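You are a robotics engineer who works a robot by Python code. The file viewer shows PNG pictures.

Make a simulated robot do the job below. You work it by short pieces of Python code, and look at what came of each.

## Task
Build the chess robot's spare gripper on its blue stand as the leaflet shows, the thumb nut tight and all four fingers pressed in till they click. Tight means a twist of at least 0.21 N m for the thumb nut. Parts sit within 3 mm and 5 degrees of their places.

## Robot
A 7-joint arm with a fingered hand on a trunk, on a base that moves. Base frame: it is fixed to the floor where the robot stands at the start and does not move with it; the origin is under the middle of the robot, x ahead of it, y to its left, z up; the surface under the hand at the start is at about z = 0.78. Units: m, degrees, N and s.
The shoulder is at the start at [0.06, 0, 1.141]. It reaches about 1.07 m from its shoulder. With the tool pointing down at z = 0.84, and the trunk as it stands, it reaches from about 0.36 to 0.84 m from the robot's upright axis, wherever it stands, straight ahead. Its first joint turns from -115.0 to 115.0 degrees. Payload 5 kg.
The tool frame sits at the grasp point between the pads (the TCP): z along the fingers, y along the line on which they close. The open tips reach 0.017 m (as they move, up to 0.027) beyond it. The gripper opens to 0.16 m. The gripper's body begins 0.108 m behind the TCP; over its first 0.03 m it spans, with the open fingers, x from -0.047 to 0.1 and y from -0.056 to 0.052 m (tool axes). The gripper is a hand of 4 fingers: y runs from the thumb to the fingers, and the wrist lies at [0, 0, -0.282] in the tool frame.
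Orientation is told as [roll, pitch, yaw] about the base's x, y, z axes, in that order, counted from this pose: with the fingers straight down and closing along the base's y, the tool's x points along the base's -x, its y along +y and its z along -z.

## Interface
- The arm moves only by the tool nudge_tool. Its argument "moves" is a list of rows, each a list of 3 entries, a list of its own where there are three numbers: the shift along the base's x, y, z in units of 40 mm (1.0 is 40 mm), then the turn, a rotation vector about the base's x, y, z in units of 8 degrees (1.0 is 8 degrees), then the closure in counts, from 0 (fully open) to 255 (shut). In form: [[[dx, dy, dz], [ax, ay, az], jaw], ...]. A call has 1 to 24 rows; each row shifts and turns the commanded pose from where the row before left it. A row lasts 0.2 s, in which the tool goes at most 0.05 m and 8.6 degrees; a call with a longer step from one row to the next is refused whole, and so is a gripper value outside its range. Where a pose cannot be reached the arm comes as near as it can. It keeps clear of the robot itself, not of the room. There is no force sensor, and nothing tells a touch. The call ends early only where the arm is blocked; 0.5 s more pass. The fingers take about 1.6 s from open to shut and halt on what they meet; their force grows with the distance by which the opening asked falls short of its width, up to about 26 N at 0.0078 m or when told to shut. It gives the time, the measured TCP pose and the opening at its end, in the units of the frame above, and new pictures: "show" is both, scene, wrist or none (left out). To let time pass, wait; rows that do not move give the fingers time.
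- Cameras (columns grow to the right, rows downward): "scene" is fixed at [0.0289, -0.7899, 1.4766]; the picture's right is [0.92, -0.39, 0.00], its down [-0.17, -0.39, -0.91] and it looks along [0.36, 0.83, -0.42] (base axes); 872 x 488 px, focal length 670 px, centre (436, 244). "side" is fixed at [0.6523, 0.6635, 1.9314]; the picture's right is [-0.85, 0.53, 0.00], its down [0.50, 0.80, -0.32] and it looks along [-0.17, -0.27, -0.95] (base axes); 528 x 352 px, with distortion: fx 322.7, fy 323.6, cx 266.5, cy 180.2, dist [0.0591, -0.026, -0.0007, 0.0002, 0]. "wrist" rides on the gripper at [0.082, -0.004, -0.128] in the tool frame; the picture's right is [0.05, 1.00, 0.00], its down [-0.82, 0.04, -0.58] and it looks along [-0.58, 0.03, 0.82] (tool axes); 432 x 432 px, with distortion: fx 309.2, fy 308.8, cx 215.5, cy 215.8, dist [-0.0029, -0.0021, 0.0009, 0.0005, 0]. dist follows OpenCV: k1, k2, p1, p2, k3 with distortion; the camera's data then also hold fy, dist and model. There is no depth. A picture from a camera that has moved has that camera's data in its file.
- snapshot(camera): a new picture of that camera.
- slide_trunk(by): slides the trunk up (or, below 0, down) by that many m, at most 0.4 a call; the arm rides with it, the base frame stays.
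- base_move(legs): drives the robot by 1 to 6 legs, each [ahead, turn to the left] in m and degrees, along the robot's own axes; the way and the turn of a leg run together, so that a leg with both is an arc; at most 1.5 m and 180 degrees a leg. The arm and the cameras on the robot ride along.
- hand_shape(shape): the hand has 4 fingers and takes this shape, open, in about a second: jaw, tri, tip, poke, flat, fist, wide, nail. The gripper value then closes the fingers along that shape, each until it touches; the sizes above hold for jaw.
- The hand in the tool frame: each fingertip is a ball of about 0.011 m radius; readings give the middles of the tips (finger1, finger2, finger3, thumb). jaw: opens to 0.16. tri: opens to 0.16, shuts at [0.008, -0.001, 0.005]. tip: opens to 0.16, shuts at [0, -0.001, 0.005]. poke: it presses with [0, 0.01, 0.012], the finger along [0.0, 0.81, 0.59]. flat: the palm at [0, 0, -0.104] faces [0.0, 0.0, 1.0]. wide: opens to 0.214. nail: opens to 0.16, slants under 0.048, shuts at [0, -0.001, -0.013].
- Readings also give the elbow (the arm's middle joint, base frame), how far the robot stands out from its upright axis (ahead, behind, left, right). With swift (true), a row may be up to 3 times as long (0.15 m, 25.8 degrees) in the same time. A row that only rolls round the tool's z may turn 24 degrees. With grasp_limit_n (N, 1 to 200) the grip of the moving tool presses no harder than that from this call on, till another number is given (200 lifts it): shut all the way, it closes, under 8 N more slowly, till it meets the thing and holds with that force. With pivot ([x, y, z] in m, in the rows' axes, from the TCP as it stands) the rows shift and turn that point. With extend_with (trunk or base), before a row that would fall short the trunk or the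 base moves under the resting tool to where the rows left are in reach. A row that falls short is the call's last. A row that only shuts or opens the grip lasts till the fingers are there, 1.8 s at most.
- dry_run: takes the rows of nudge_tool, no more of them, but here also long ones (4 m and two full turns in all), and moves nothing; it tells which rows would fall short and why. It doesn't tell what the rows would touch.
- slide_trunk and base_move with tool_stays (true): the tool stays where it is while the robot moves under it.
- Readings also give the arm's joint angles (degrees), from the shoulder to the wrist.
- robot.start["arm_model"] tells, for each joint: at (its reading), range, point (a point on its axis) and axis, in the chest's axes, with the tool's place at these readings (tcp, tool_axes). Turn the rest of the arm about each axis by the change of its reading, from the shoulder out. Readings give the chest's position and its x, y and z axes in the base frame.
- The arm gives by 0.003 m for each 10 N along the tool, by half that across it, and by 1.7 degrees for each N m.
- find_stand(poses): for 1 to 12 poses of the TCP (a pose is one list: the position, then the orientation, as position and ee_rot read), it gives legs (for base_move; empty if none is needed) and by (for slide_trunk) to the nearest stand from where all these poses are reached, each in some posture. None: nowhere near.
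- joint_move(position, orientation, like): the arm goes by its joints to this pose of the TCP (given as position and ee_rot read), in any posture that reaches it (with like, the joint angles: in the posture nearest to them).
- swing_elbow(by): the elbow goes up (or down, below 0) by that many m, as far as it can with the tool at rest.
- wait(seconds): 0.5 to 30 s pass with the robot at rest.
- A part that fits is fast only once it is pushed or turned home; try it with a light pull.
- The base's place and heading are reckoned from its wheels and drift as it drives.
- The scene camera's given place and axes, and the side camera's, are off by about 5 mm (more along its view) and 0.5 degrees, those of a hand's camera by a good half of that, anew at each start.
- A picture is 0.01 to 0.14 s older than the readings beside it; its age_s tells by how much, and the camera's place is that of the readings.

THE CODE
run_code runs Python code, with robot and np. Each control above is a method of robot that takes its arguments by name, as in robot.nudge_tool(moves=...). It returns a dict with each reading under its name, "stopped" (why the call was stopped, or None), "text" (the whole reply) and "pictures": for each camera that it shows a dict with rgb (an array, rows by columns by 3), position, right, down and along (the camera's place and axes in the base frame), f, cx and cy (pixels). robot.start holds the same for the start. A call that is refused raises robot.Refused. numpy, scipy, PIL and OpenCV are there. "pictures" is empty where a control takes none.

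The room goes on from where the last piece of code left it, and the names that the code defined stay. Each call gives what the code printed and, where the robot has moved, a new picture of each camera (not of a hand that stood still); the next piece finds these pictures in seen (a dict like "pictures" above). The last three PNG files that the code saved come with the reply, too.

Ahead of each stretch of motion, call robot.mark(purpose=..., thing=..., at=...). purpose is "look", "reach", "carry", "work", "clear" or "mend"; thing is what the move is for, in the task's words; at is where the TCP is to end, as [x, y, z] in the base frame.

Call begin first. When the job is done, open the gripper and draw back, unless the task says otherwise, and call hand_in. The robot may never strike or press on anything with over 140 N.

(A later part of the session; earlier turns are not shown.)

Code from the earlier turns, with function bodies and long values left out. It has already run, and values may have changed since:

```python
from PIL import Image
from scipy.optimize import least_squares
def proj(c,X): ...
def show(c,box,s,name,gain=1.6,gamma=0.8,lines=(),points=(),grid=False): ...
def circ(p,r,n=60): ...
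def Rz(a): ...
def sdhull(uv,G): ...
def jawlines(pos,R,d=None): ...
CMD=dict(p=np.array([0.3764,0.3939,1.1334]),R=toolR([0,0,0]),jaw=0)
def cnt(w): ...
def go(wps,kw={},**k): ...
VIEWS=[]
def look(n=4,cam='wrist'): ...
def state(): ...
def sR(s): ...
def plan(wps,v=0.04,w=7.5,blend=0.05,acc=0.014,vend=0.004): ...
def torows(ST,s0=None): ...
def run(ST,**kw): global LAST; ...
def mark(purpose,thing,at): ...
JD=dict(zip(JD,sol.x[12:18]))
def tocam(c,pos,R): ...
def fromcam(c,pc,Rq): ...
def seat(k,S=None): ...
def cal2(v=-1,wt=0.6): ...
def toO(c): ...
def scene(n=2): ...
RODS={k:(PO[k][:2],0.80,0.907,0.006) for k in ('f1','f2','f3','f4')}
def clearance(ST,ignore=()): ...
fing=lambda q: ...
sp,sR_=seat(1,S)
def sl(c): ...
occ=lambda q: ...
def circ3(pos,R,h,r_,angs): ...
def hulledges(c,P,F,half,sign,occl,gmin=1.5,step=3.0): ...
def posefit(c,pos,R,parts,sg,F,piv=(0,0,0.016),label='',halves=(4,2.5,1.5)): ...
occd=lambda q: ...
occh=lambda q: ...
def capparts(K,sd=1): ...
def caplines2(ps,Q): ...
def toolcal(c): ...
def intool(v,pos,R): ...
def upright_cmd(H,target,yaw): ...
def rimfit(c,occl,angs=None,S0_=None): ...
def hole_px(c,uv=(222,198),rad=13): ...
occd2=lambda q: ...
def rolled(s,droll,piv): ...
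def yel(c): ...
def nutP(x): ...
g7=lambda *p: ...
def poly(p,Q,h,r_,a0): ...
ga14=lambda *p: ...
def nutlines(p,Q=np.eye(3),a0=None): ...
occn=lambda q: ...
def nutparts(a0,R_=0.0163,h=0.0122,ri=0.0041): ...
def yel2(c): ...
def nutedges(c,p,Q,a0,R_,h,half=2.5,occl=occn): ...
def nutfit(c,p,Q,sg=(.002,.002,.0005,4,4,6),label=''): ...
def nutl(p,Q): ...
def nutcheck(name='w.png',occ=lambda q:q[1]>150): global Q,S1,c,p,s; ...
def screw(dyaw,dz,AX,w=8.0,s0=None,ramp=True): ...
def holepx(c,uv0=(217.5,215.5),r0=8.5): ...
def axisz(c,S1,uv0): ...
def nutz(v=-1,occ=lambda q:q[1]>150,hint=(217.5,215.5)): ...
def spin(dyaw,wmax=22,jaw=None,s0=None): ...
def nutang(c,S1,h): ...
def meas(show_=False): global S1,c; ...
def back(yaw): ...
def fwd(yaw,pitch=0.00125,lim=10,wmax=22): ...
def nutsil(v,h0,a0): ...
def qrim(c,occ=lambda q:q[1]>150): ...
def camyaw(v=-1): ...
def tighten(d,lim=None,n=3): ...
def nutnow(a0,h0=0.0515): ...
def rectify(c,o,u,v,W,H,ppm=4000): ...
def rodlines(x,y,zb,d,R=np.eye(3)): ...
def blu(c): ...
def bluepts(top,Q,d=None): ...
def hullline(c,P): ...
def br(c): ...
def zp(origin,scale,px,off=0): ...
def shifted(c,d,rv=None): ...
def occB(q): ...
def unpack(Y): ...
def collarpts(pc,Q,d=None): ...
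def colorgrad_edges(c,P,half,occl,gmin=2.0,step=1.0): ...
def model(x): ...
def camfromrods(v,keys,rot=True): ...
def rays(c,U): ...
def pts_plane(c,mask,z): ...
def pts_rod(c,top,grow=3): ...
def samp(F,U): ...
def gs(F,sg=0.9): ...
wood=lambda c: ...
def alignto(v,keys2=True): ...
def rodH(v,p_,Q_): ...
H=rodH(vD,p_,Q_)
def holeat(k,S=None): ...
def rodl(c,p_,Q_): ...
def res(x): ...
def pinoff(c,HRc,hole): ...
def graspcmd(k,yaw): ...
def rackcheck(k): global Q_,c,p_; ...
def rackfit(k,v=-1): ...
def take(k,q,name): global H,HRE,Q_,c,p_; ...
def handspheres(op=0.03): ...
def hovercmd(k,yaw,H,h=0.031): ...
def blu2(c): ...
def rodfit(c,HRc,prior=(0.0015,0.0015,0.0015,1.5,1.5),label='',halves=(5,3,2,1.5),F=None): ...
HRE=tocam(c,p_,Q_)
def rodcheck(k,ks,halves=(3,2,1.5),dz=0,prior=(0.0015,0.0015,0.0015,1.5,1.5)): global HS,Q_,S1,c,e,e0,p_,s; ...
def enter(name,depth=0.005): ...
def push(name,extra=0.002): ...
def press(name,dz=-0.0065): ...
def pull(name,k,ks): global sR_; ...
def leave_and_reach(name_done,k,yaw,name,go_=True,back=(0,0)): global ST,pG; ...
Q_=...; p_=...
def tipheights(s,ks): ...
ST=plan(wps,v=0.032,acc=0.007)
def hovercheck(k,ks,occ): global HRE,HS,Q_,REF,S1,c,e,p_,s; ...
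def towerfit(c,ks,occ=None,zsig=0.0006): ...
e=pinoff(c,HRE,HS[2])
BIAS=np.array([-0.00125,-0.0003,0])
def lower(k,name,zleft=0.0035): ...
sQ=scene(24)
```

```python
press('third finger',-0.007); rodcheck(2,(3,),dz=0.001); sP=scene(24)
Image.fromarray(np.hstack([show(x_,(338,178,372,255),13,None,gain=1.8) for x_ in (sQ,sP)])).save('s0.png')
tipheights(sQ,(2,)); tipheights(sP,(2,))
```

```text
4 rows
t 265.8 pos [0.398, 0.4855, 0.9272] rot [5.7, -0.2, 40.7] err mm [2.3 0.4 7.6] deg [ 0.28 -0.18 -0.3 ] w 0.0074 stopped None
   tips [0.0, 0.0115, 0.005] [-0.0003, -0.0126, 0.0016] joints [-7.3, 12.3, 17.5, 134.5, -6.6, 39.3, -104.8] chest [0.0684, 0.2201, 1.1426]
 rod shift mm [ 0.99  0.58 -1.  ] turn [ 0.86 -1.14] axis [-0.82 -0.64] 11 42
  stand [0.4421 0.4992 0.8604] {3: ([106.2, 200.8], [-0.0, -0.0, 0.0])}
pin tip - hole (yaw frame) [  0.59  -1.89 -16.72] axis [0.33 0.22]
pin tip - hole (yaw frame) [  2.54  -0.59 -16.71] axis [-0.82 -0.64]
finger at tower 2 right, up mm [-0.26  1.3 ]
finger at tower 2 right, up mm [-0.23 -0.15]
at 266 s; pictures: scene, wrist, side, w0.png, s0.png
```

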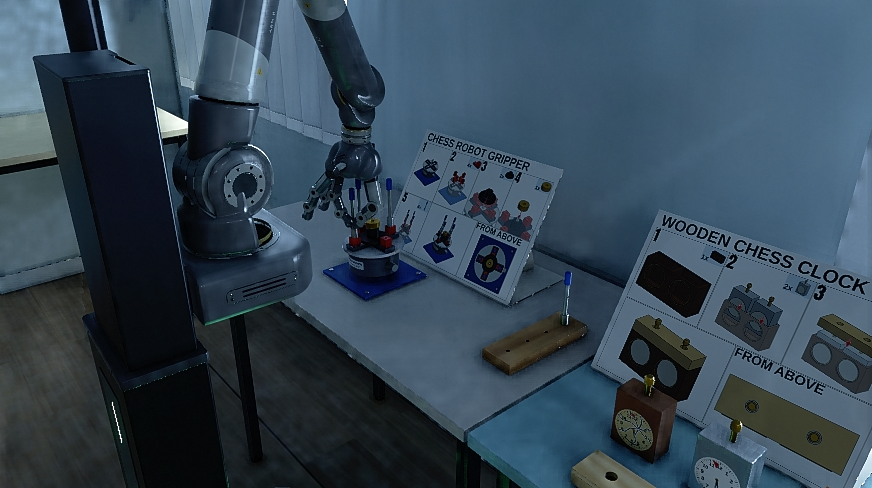

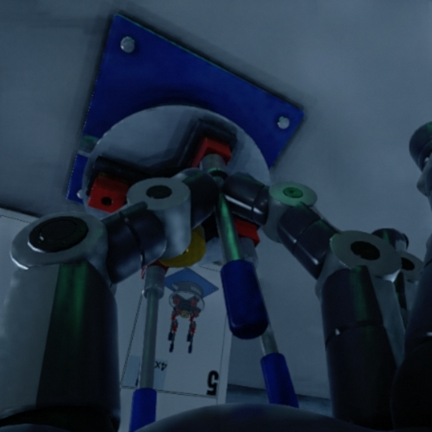

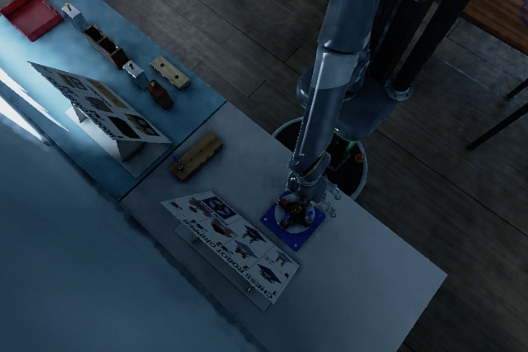

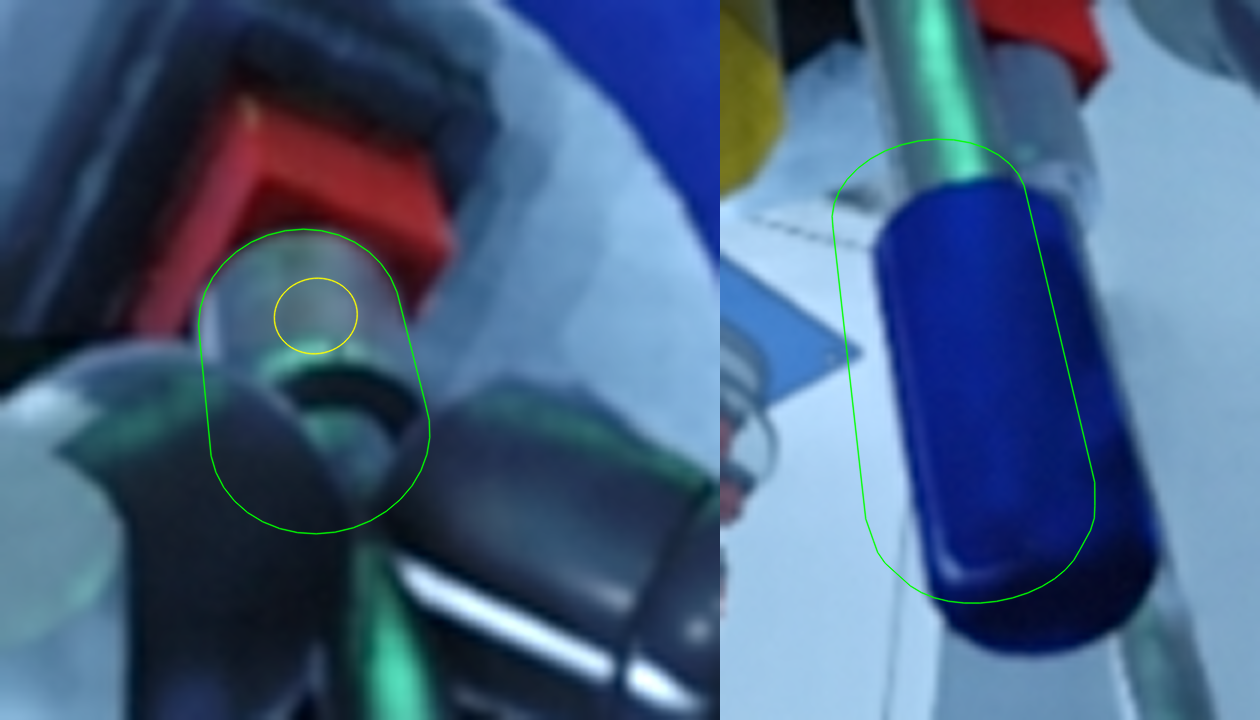

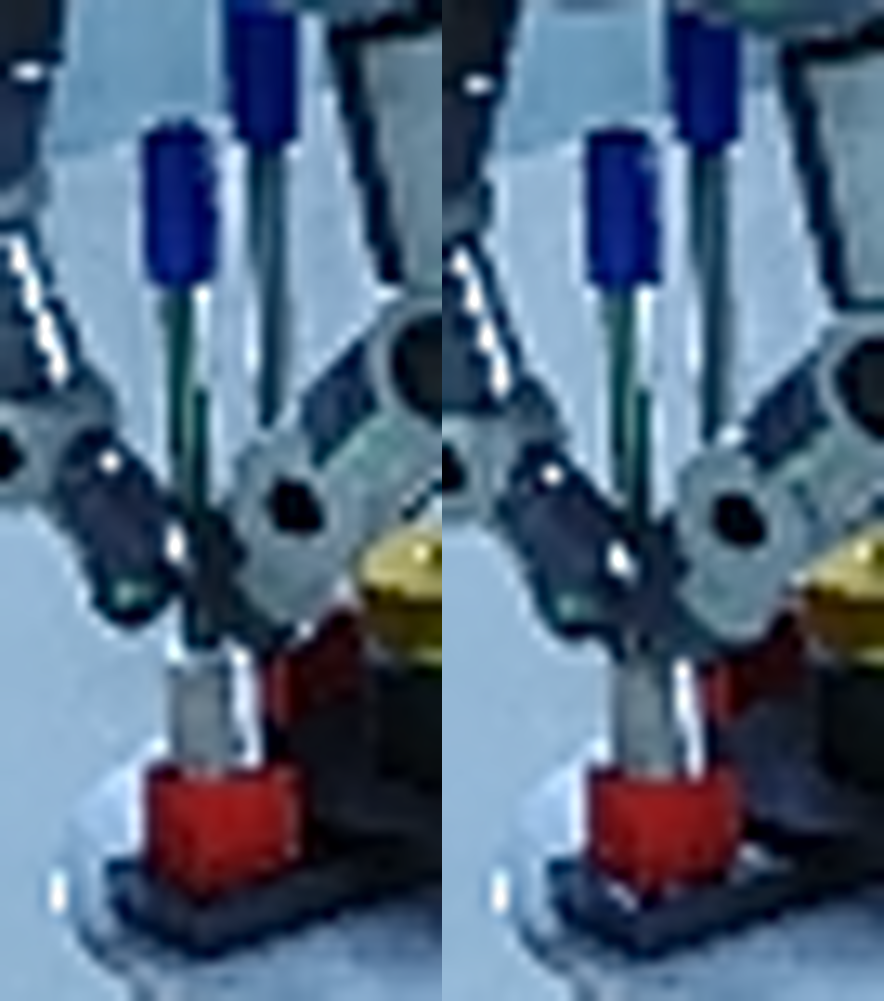

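```python
pull('third finger',2,(3,))
tipheights(sR_,(2,))
Image.fromarray(np.hstack([show(x_,(338,178,372,255),13,None,gain=1.8) for x_ in (sP,sR_)])).save('s0.png')
```

```text
unload 0.00643961689634729
2 rows
t 266.5 pos [0.3981, 0.4852, 0.9289] rot [5.6, 0.0, 40.7] err mm [2.4 0.1 2.9] deg [ 0.07 -0.09 -0.3 ] w 0.0063 stopped None
   tips [0.0, 0.0097, 0.0052] [-0.0004, -0.0132, 0.0019] joints [-7.2, 12.0, 17.6, 134.5, -6.6, 39.8, -105.1] chest [0.0686, 0.2203, 1.1409]
t 268.2 pos [0.3977, 0.4858, 0.9318] rot [5.5, 0.1, 40.7] err mm [ 2.   0.7 -0.2] deg [-0.07 -0.08 -0.3 ] w 0.0064 stopped None
   tips [0.0002, 0.0116, 0.0068] [0.0001, -0.0152, 0.0042] joints [-7.1, 11.4, 17.7, 134.4, -6.7, 40.7, -105.3] chest [0.0688, 0.2204, 1.1411]
 rod shift mm [1.07 0.4  0.35] turn [0.39 0.94] axis [ 1.39 -0.14] 127 45
  stand [0.445  0.5005 0.8604] {3: ([108.6, 196.3], [0.0, 0.0, 0.0])}
pin tip - hole (yaw frame) [-2.33 -1.13 -7.04] axis [0.44 0.25]
pin tip - hole (yaw frame) [-2.06 -0.4  -8.68] axis [ 1.39 -0.14]
finger at tower 2 right, up mm [ 1.81 -2.16]
at 268 s; pictures: scene, wrist, side, w0.png, s0.png
```

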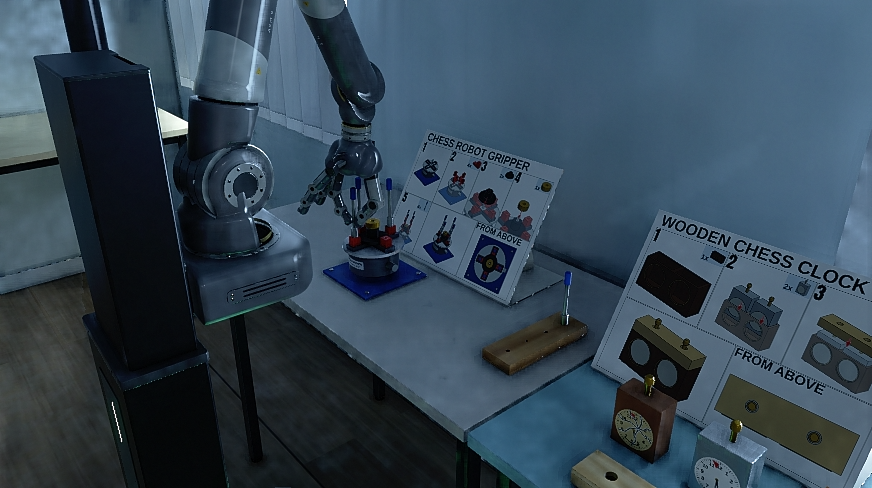

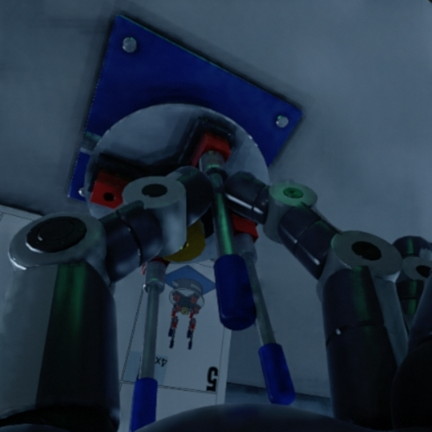

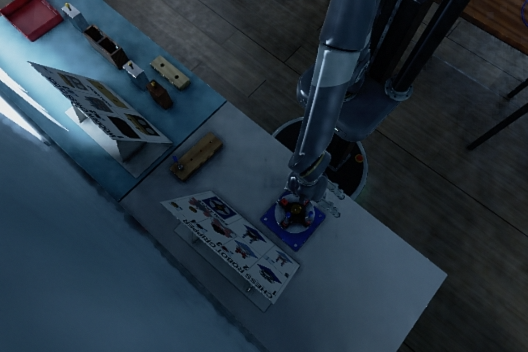

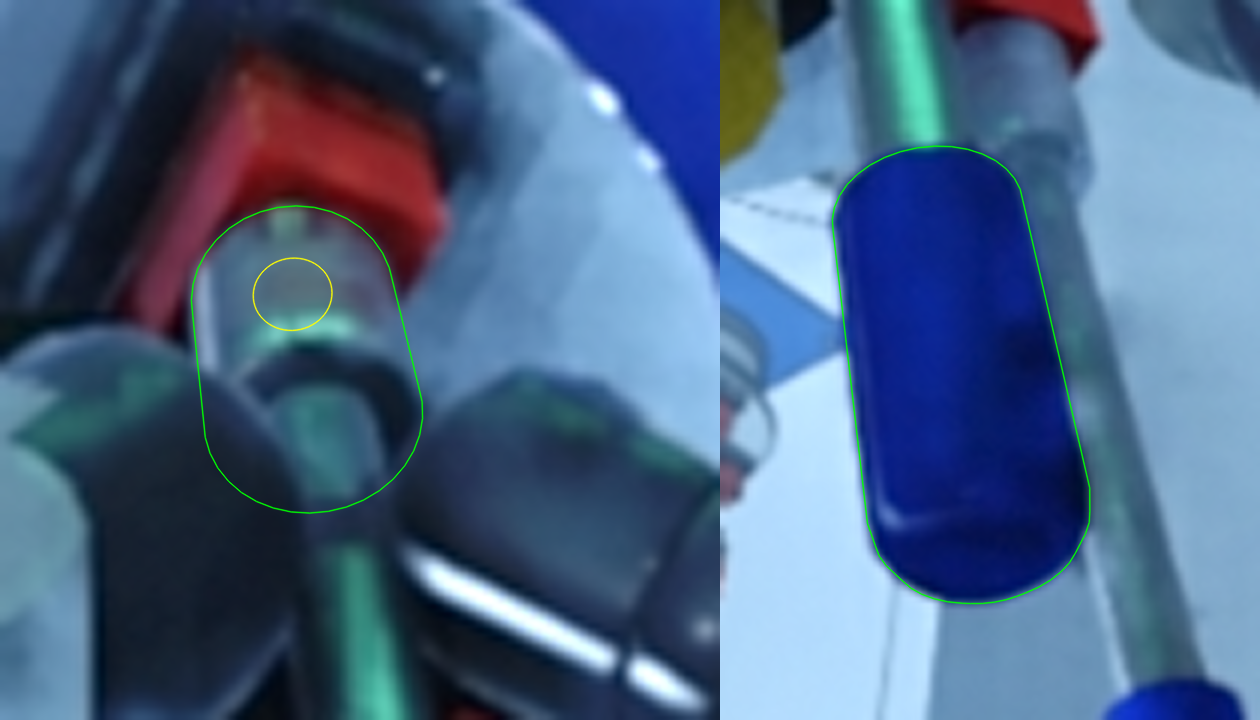

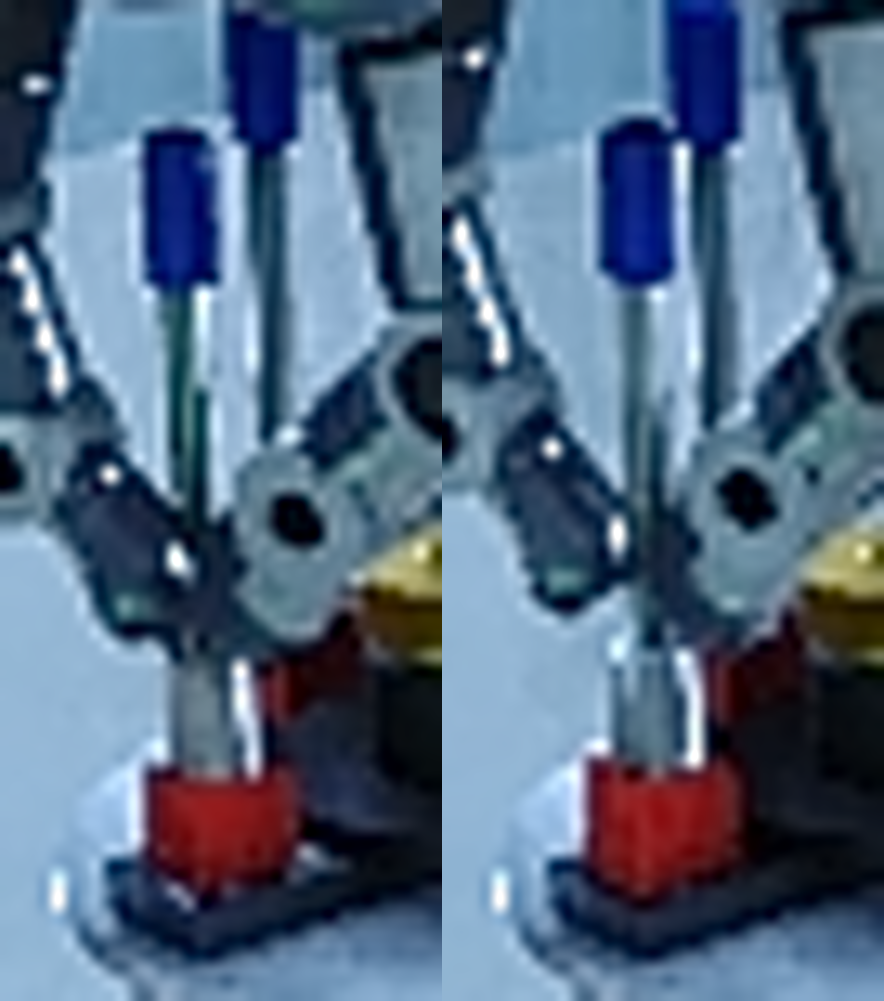

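```python
RODS['p2']=(holeat(2)[:2],0.888,0.994,0.006)
for yw in (107,115,120,124,128,132):
    g_=hovercmd(3,yw,H); g_['roll']=5.5; s_=np.r_[g_['p'],yw,g_['tilt'],255,g_['roll']]
    old=dict(CMD); CMD.update(p=g_['p'].copy(),yaw=yw,tilt=g_['tilt'],roll=g_['roll'],jaw=cnt(0.034))
    s2=s_.copy(); s2[2]-=0.036; s2[5]=cnt(0.034); print(yw,end=' '); clearance(np.array([s2]),ignore=('tower3','tower0','tower2','disc','post')); CMD.update(old)
leave_and_reach('third finger','f4',52,'fourth finger',go_=False)
print(robot.dry_run(moves=torows(ST[::2].tolist()+[ST[-1]]))['text'])
```

```text
107 clearance mm (row, sphere): {'p1': (56, 0, 4), 'p0': (28, 0, 4), 'p2': (2, 0, 76)}
115 clearance mm (row, sphere): {'p1': (55, 0, 4), 'p0': (22, 0, 9), 'p2': (10, 0, 75)}
120 clearance mm (row, sphere): {'p1': (54, 0, 4), 'p0': (17, 0, 9), 'p2': (15, 0, 75)}
124 clearance mm (row, sphere): {'p1': (53, 0, 4), 'p0': (13, 0, 10), 'p2': (18, 0, 75)}
128 clearance mm (row, sphere): {'p1': (53, 0, 4), 'p0': (8, 0, 10), 'p2': (22, 0, 75)}
132 clearance mm (row, sphere): {'p1': (52, 0, 4), 'p0': (4, 0, 12), 'p2': (26, 0, 75)}
24
[[ 0.396  0.485  0.94  41.   ]
 [ 0.396  0.485  0.957 41.   ]
 [ 0.396  0.485  0.983 41.   ]
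 [ 0.396  0.485  1.016 41.   ]
 [ 0.404  0.476  1.042 41.295]
 [ 0.425  0.45   1.038 42.073]
 [ 0.447  0.425  1.034 42.849]]
clearance mm (row, sphere): {'leaflet': (50, 23, 84), 'clock': (37, 20, 12), 'post': (35, 0, 21), 'disc': (54, 0, 21), 'tower2': (33, 0, 21), 'tower3': (42, 0, 21), 'f4': (9, 23, 4), 'p1': (29, 0, 75), 'p0': (59, 8, 84), 'p2': (11, 0, 21)}
not run
every row is in reach
fingertips at the last pose, as now bent (base frame): [[0.599, 0.169, 0.856], [0.691, 0.134, 0.839], [0.636, 0.216, 0.856], [0.713, 0.117, 0.84]]
at 268 s; pictures: scene, wrist, side
```

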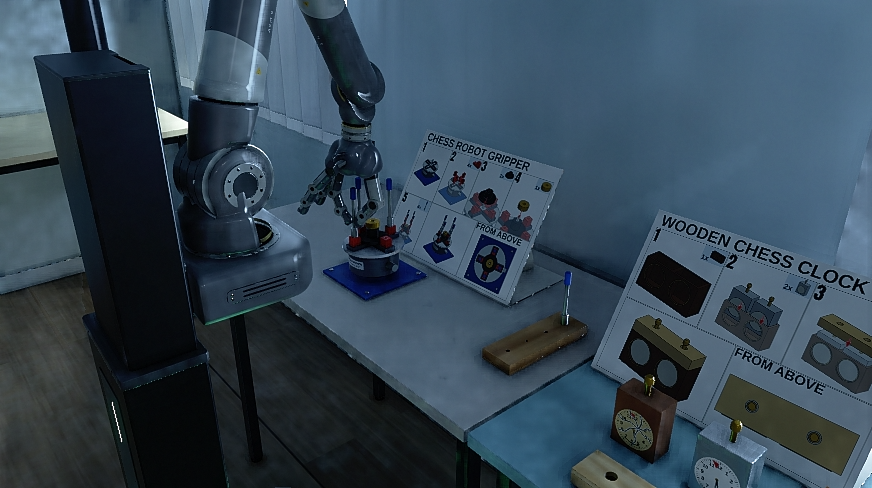

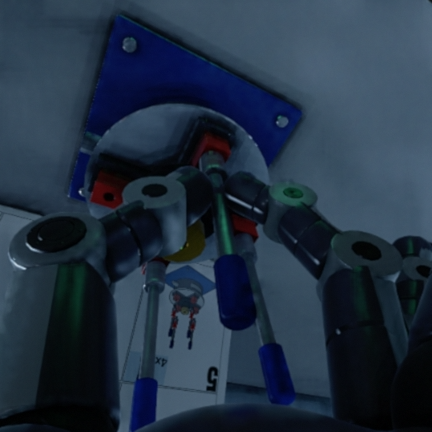

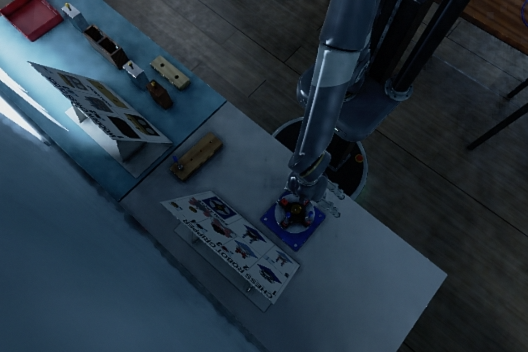

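```python
if leave_and_reach('third finger','f4',50,'fourth finger'):
    q,p_,Q_=rackfit('f4')
    s=scene(24); show(s,(335,170,410,260),10,'s0.png',gain=1.8); tipheights(s,(1,0,2))
```

```text
24
[[ 0.396  0.485  0.94  41.   ]
 [ 0.396  0.485  0.957 41.   ]
 [ 0.396  0.485  0.983 41.   ]
 [ 0.396  0.485  1.016 41.   ]
 [ 0.404  0.476  1.042 41.241]
 [ 0.425  0.45   1.038 41.878]
 [ 0.447  0.425  1.034 42.513]]
clearance mm (row, sphere): {'leaflet': (48, 23, 84), 'clock': (36, 20, 12), 'post': (35, 0, 21), 'disc': (54, 0, 21), 'tower2': (33, 0, 21), 'tower3': (42, 0, 21), 'f4': (9, 23, 4), 'p1': (29, 0, 75), 'p0': (58, 8, 84), 'p2': (11, 0, 21)}
t 269.6 pos [0.3985, 0.487, 0.933] rot [5.5, 0.1, 40.7] err mm [2.8 1.9 1. ] deg [-0.07 -0.08 -0.3 ] w 0.0334 stopped None
   tips [-0.0006, 0.0273, 0.0065] [0.0001, -0.0289, 0.0033] joints [-7.1, 11.3, 17.7, 134.4, -6.7, 40.8, -105.4] chest [0.0687, 0.2204, 1.1411]
t 274.9 pos [0.7009, 0.1257, 0.845] rot [5.5, 0.0, 49.7] err mm [ 2.  -0.7  1.7] deg [ 0.13  0.15 -0.3 ] w 0.0334 stopped None
   tips [-0.0006, 0.0273, 0.0065] [0.0001, -0.0289, 0.0033] joints [32.9, 46.5, 8.8, 89.8, -20.3, 57.2, -163.5] chest [0.0687, 0.2202, 1.1408]
shift [-0.74 -0.88  0.13] shaft at pinch level [-0.27 -0.76  4.6 ] over collar top 16.2
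finger at tower 1 right, up mm [0.16 0.06]
finger at tower 0 right, up mm [-1.28 -0.41]
finger at tower 2 right, up mm [0.76 0.16]
at 275 s; pictures: scene, wrist, side, w0.png, s0.png
```

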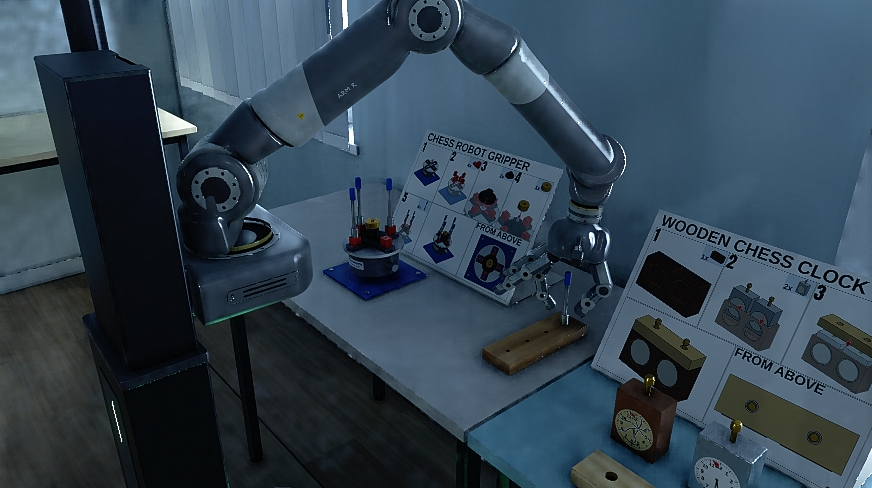

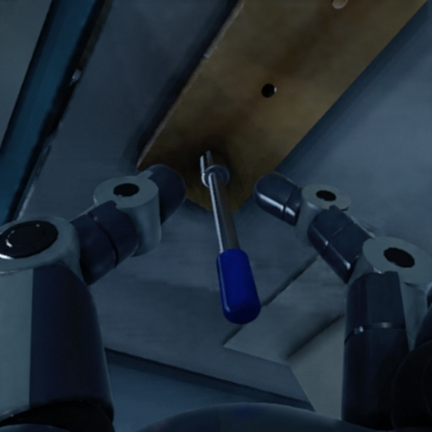

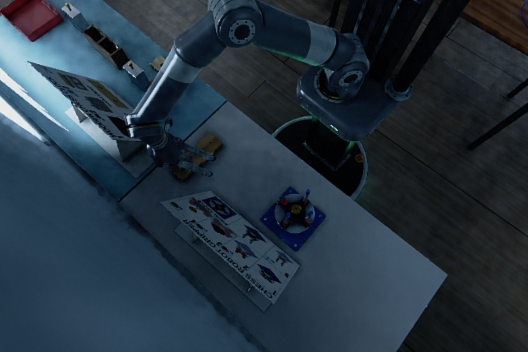

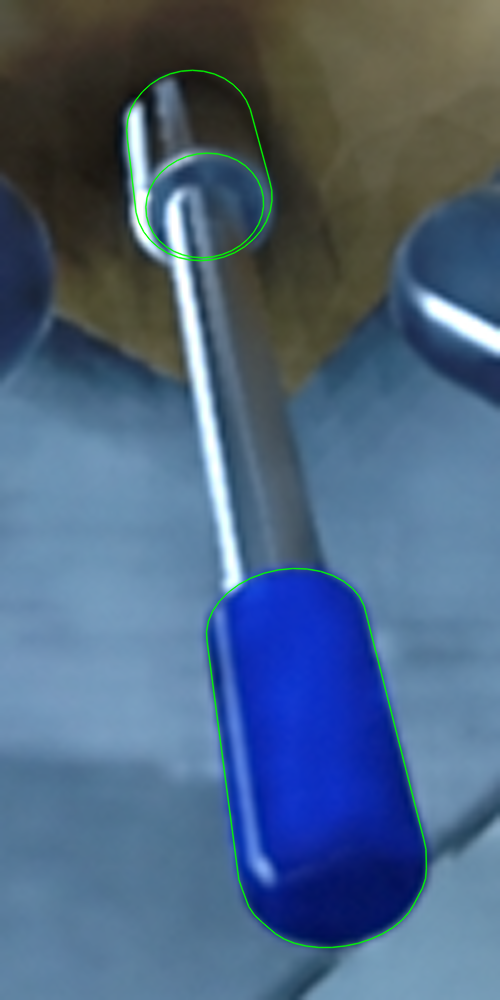

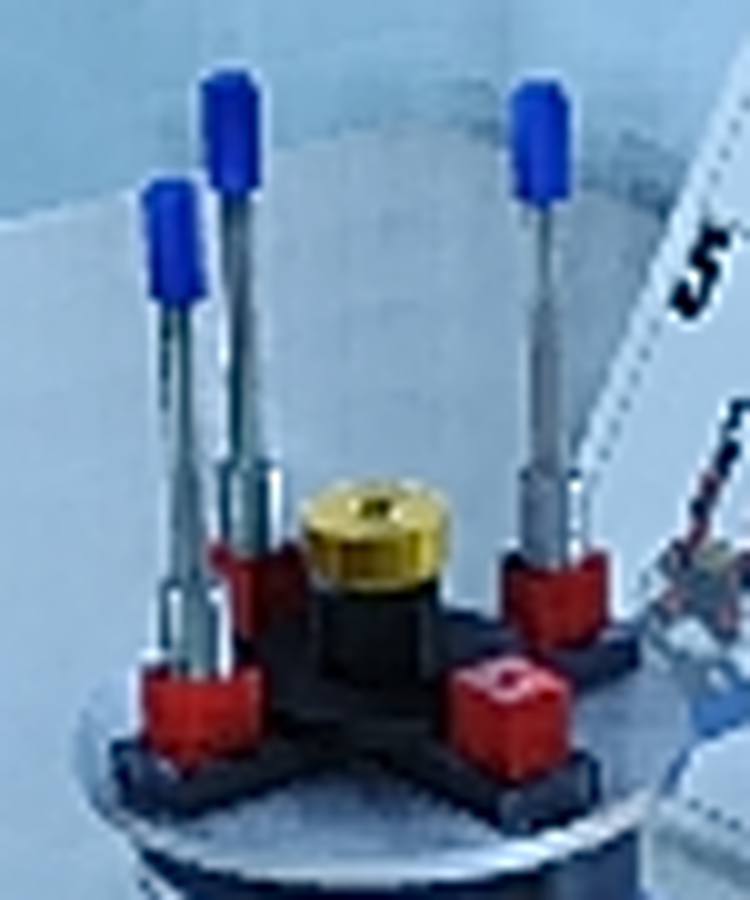

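```python
take('f4',q+[0.0003,0.0003,0],'fourth finger')
HRK=HRE
yw=121; g_=hovercmd(3,yw,H); g_['p']=g_['p']-[0.0003,0.0002,0.0008]; print(g_)
s0=state(); ex=Rz(yw)[:,0]
wps=[dict(p=s0[:3]+[-0.035,0.02,0.055],blend=0.06),dict(p=g_['p']-ex*0.10+[0,0,0.012],yaw=yw,tilt=g_['tilt'],roll=g_['roll'],blend=0.06),dict(p=g_['p']+[0,0,0.008],blend=0.012),dict(p=g_['p'])]
ST=plan(wps,v=0.03,acc=0.006); print(len(ST)); print(ST[:,:4].round(3)); clearance(ST)
s2=ST[-1].copy(); s2[2]-=0.04
print(robot.dry_run(moves=torows(np.vstack([ST,s2])))['text'])
```

```text
t 277.1 pos [0.7022, 0.127, 0.8451] rot [5.4, 0.0, 49.7] err mm [2.4 0.2 1.8] deg [ 0.06  0.08 -0.3 ] w 0.0053 stopped None
   tips [-0.0002, 0.0106, 0.0055] [0.0001, -0.0156, 0.0033] joints [32.8, 46.6, 8.8, 89.5, -20.3, 57.3, -163.4] chest [0.0688, 0.2202, 1.1408]
6 rows
t 278.6 pos [0.7028, 0.1263, 0.8796] rot [5.4, 0.0, 49.7] err mm [ 3.  -0.5  1.3] deg [ 0.06  0.08 -0.3 ] w 0.0041 stopped None
   tips [-0.0002, 0.0106, 0.0055] [-0.0002, -0.0143, 0.004] joints [33.1, 43.3, 9.2, 89.7, -21.1, 61.1, -164.7] chest [0.0687, 0.2202, 1.1408]
 rod shift mm [-0.45 -1.37 -2.14] turn [ 1.48 -0.17] axis [-0.01 -1.1 ] 195 55
 rod shift mm [ 0.01  0.   -0.01] turn [-0.  0.] axis [-0.  -1.1] 195 55
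collar bottom in tool [ 0.84 -4.41 40.63] [-0.0017  0.0734 -0.9973]
{'p': array([0.4574, 0.4517, 0.9592]), 'yaw': 121, 'tilt': np.float64(-0.09931712598592311), 'roll': np.float64(4.211703313765106)}
19
[[  0.696   0.129   0.884  50.   ]
 [  0.69    0.133   0.894  50.   ]
 [  0.68    0.138   0.909  50.059]
 [  0.666   0.15    0.924  52.282]
 [  0.649   0.17    0.935  57.848]
 [  0.632   0.193   0.941  65.02 ]
 [  0.616   0.216   0.945  72.389]
 [  0.599   0.239   0.949  79.759]
 [  0.583   0.261   0.953  87.128]
 [  0.567   0.284   0.957  94.498]
 [  0.551   0.307   0.961 101.867]
 [  0.535   0.33    0.965 109.176]
 [  0.518   0.354   0.968 115.197]
 [  0.502   0.379   0.969 119.206]
 [  0.486   0.403   0.969 120.933]
 [  0.474   0.424   0.968 121.   ]
 [  0.464   0.44    0.968 121.   ]
 [  0.458   0.451   0.966 121.   ]
 [  0.457   0.452   0.959 121.   ]]
clearance mm (row, sphere): {'clock': (42, 0, 12), 'post': (51, 18, 21), 'tower3': (54, 18, 21), 'p0': (18, 18, 12), 'p2': (30, 18, 77)}
every row is in reach
fingertips at the last pose, as now bent (base frame): [[0.39, 0.375, 0.925], [0.45, 0.446, 0.915], [0.359, 0.427, 0.925], [0.472, 0.459, 0.915]]
at 279 s; pictures: scene, wrist, side, w0.png
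```

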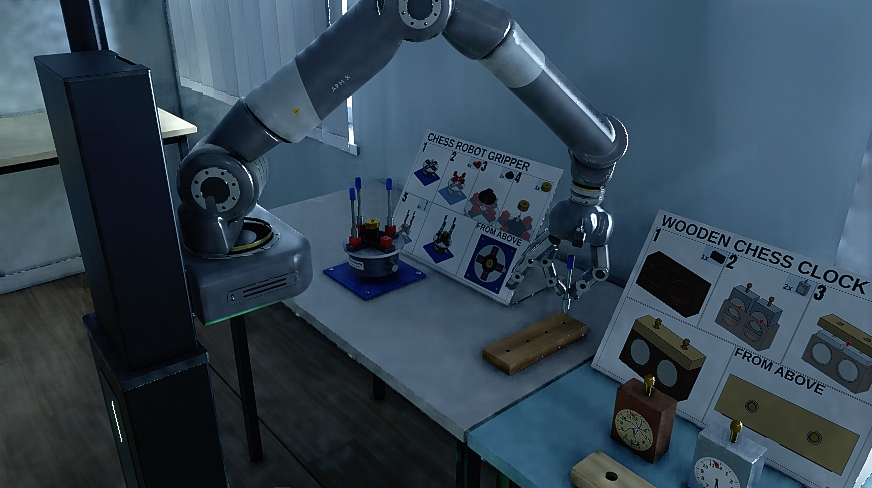

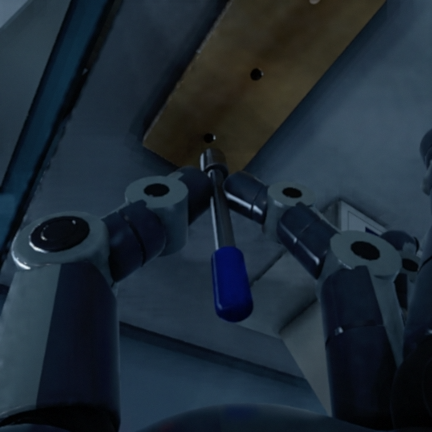

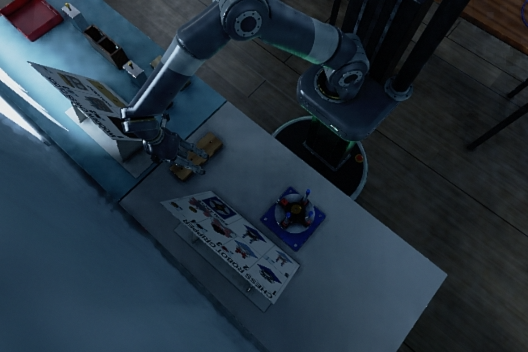

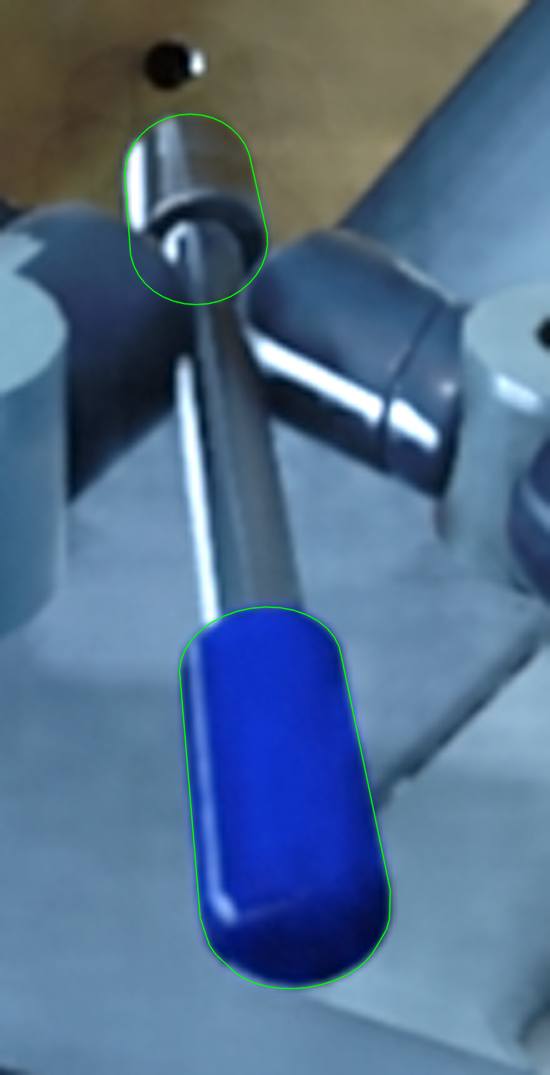

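```python
wps[1]['yaw']=108; wps[2]['yaw']=yw; wps[1]['roll']=g_['roll']+0.5
ST=plan(wps,v=0.03,acc=0.006); print(len(ST)); assert clearance(ST)>0.014
mark('carry','fourth finger to the right jaw',g_['p'])
run(ST)
look(8); c=cal2(); vH=len(VIEWS)-1
p_,Q_=rodfit(c,HRK,halves=(9,6,4,3,2,1.5)); HRE=tocam(c,p_,Q_)
S1,HS=towerfit(c,(3,)); pinoff(c,HRK,HS[3]); e=pinoff(c,HRE,HS[3])
S2=rimfit(c,lambda q:q[1]>168)
show(c,(90,60,350,350),3.6,'w.png',gain=2.0,lines=rodl(c,p_,Q_)+[circ([S1['cx'],S1['cy'],S1['zd']],0.068)]+[(circ(HS[j],0.003),(255,255,0)) for j in HS])
show(c,(170,105,270,205),9,'w0.png',gain=2.2,lines=rodl(c,p_,Q_)+jawlines(HS[3]-[0,0,JD['ht']],seat(3)[1])[:12])
s=scene(24); uv=proj(s,HS[3])[0]; show(s,(uv[0]-22,uv[1]-35,uv[0]+22,uv[1]+18),16,'s0.png',gain=1.8,lines=[circ(HS[3],0.003),circ3(p_,Q_,-0.0322,0.003,np.arange(0,361,10))]); print(JD)
```

```text
19
clearance mm (row, sphere): {'clock': (42, 0, 12), 'post': (51, 18, 21), 'tower3': (54, 18, 21), 'p0': (17, 18, 12), 'p2': (30, 18, 77)}
t 282.8 pos [0.4606, 0.4518, 0.9599] rot [4.9, 0.0, 120.3] err mm [3.2 0.1 0.7] deg [-0.18  0.11 -0.7 ] w 0.004 stopped None
   tips [-0.0002, 0.0106, 0.0055] [-0.0002, -0.0143, 0.004] joints [39.2, 28.3, 66.7, 124.8, -48.6, 62.2, -165.2] chest [0.0688, 0.2203, 1.1406]
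 rod shift mm [ 0.36  0.1  -0.58] turn [-0.42  0.33] axis [ 0.47 -0.14] 197 56
  stand [0.4433 0.5013 0.8604] {3: ([208.7, 145.2], [0.0, -0.0, 0.0])}
pin tip - hole (yaw frame) [-4.44  0.08 18.62] axis [ 0.14 -0.56]
pin tip - hole (yaw frame) [-4.35 -0.17 18.04] axis [ 0.47 -0.14]
rim [0.4439 0.5008 0.8569] 80 [0.14 0.28] +- [0.06 0.07 0.38]
{'lt': np.float64(0.01988313107764353), 'wt': np.float64(0.015825690762984054), 'ht': np.float64(0.02667857403131026), 'lf': np.float64(0.03607059134583909), 'wf': np.float64(0.016026189060669924), 'hf': np.float64(0.008158539065229726)}
at 283 s; pictures: scene, wrist, side, w.png, w0.png, s0.png
```

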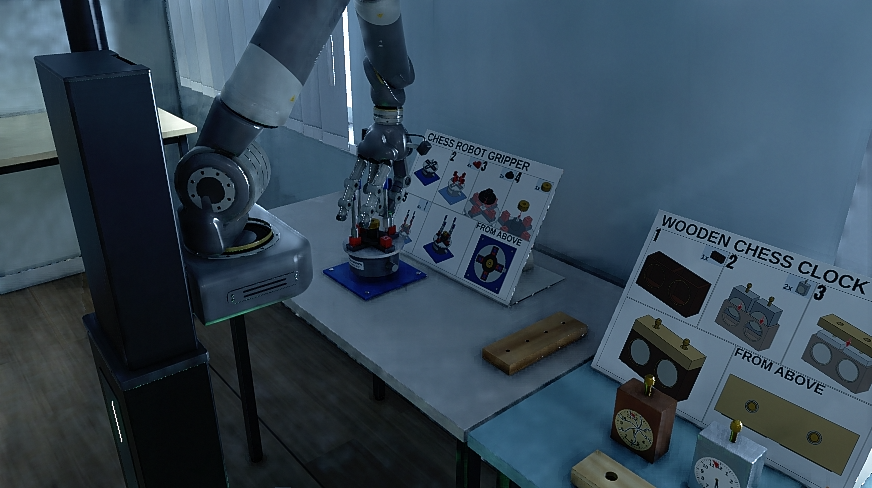

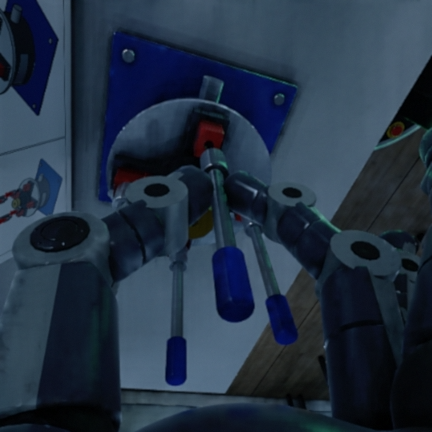

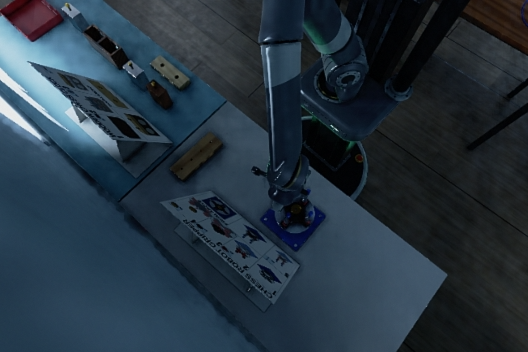

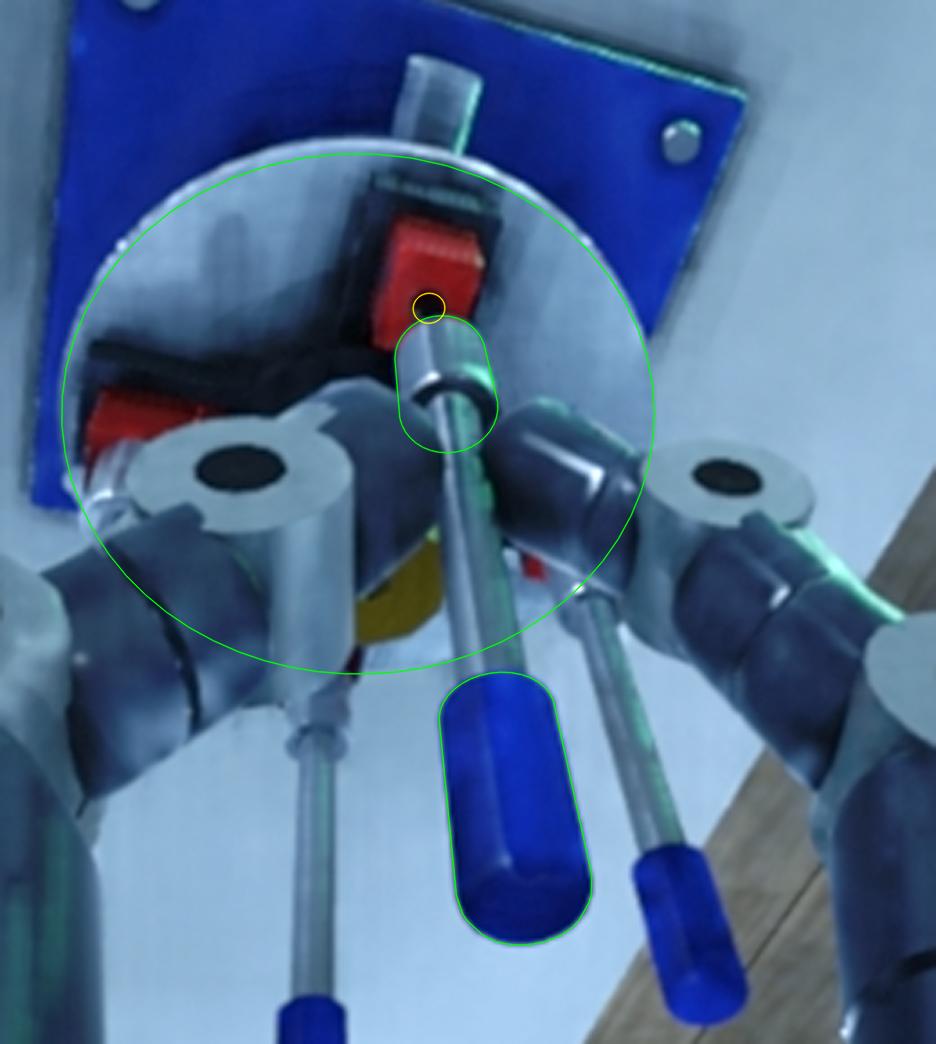

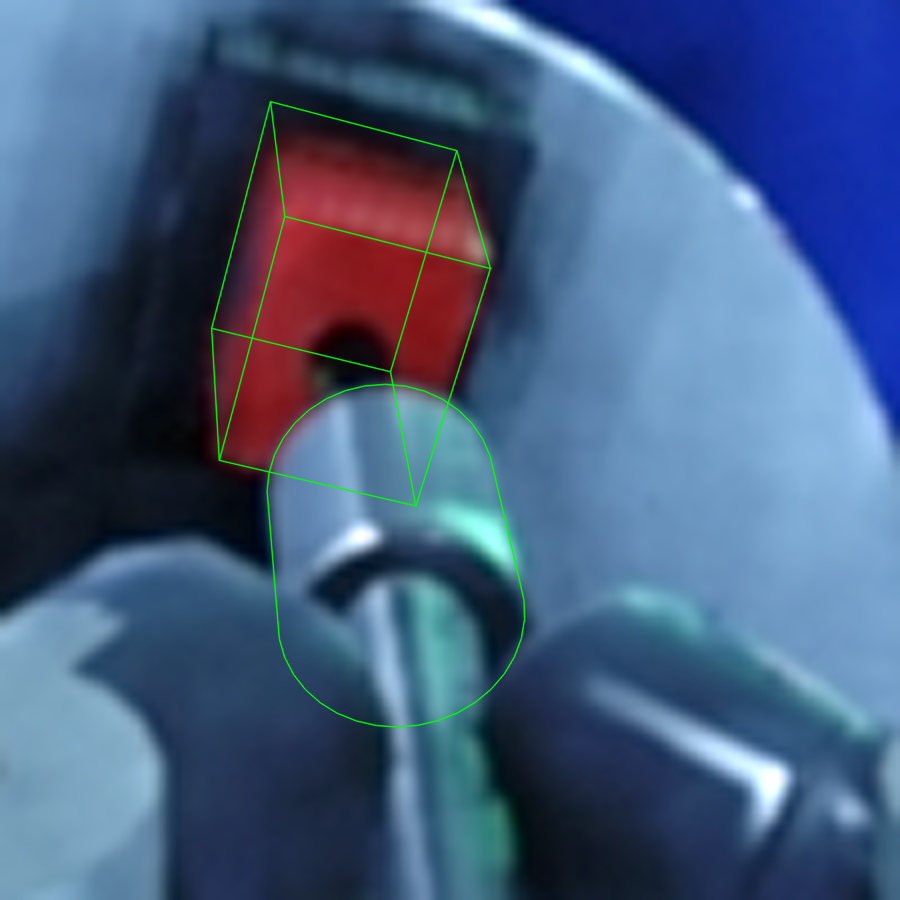

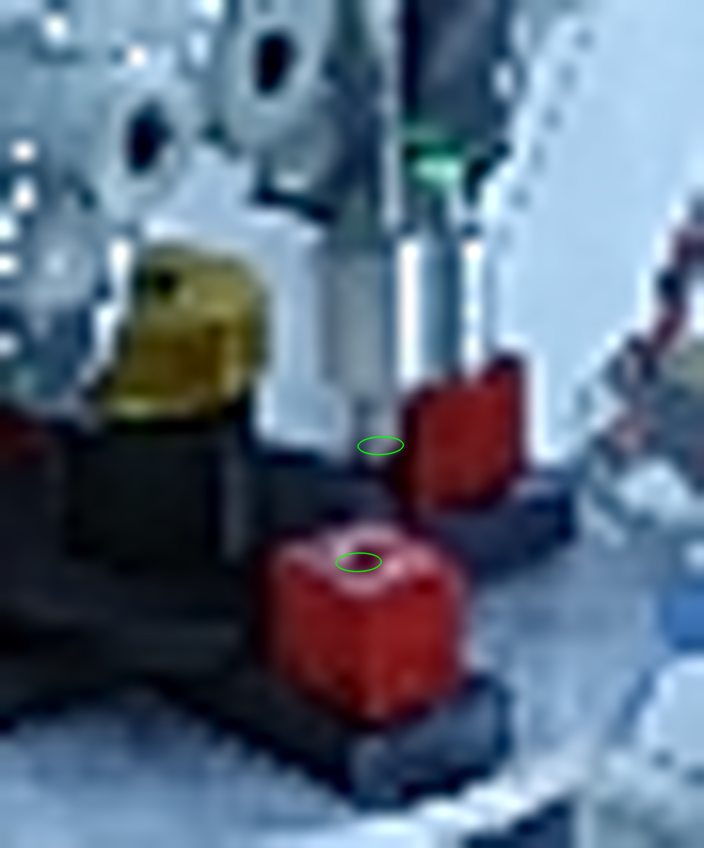

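```python
def redn(c):
    im=c['rgb'].astype(float); return (im[...,0]-0.5*(im[...,1]+im[...,2]))/(im.sum(2)+30)*200
def towerbox(P,k):
    R=seat(k)[1]; return np.array([[sx*0.0099,sy*0.0079,z] for sx in(-1,1) for sy in(-1,1) for z in(0,-0.0155)])@R.T+P
def towerhull(c,k,P0):
    x=np.zeros(2)
    for half in (4,2.5,1.5):
        P=P0+np.r_[x,0]; uh=proj(c,P)[0]; uc=proj(c,p_-Q_[:,2]*0.019)[0]
        U=hulledges(c,towerbox(P,k),redn(c),half,-1,lambda q:np.linalg.norm(q-uc)<17 or q[1]>uc[1]-3,gmin=3,step=0.7)
        sol=least_squares(lambda x:sdhull(proj(c,towerbox(P0+np.r_[x,0],k)),U),x,x_scale=0.001,loss='soft_l1',f_scale=0.4); x=sol.x
    print('  tower outline',len(U),np.abs(sol.fun).mean().round(2)); return P0+np.r_[x,0]
HOLE3=HS[3]+Rz(121)@np.array([-0.0003,0,0])
TREF=HOLE3-towerhull(c,3,HOLE3); print((TREF@Rz(121)*1000).round(2))
e=pinoff(c,HRE,HOLE3)
BIAS=np.array([-0.00145,-0.0003,0])
lower(3,'fourth finger into the right jaw')
def rodcheck4(halves=(3,2,1.5),dz=0,prior=(0.0015,0.0015,0.0015,1.5,1.5)):
    global c,p_,Q_,s,e,e0
    look(8); c=cal2(); p0,Q0=fromcam(c,*HRE); p_,Q_=rodfit(c,tocam(c,p0+[0,0,dz],Q0),halves=halves,prior=prior)
    T=towerhull(c,3,HOLE3); hole=T+TREF
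    e0=pinoff(c,HRE,hole); e=pinoff(c,tocam(c,p_,Q_),hole)
    a=show(c,(175,115,265,205),8,None,gain=2.2,lines=rodl(c,p_,Q_)+[(circ(hole,0.003),(255,255,0)),(hullline(c,towerbox(T,3)),(0,255,255))])
    b=show(c,(195,230,285,350),6,None,gain=2.2,lines=rodl(c,p_,Q_))
    Image.fromarray(np.hstack([a,b])).save('w0.png')
    s=scene(24); uv=proj(s,hole)[0]; show(s,(uv[0]-22,uv[1]-30,uv[0]+22,uv[1]+15),16,'s0.png',gain=1.8)
rodcheck4()
```

```text
tower outline 116 0.63
[ 1.54 -0.78  0.  ]
pin tip - hole (yaw frame) [-4.05 -0.17 18.04] axis [ 0.47 -0.14]
4 rows
t 284.0 pos [0.4583, 0.4541, 0.9452] rot [4.9, -0.1, 121.0] err mm [2.1 0.1 0.5] deg [-0.1   0.16  0.  ] w 0.004 stopped None
   tips [-0.0002, 0.0106, 0.0055] [-0.0002, -0.0143, 0.004] joints [37.0, 29.8, 64.9, 125.2, -50.0, 60.5, -163.2] chest [0.0687, 0.2204, 1.1406]
 rod shift mm [ 0.07  0.04 -0.13] turn [0.02 0.12] axis [ 0.4  -0.26] 193 54
  tower outline 122 0.6
pin tip - hole (yaw frame) [0.33 0.88 3.91] axis [ 0.28 -0.25]
pin tip - hole (yaw frame) [0.29 0.94 3.78] axis [ 0.4  -0.26]
at 284 s; pictures: scene, wrist, side, w0.png, s0.png
```

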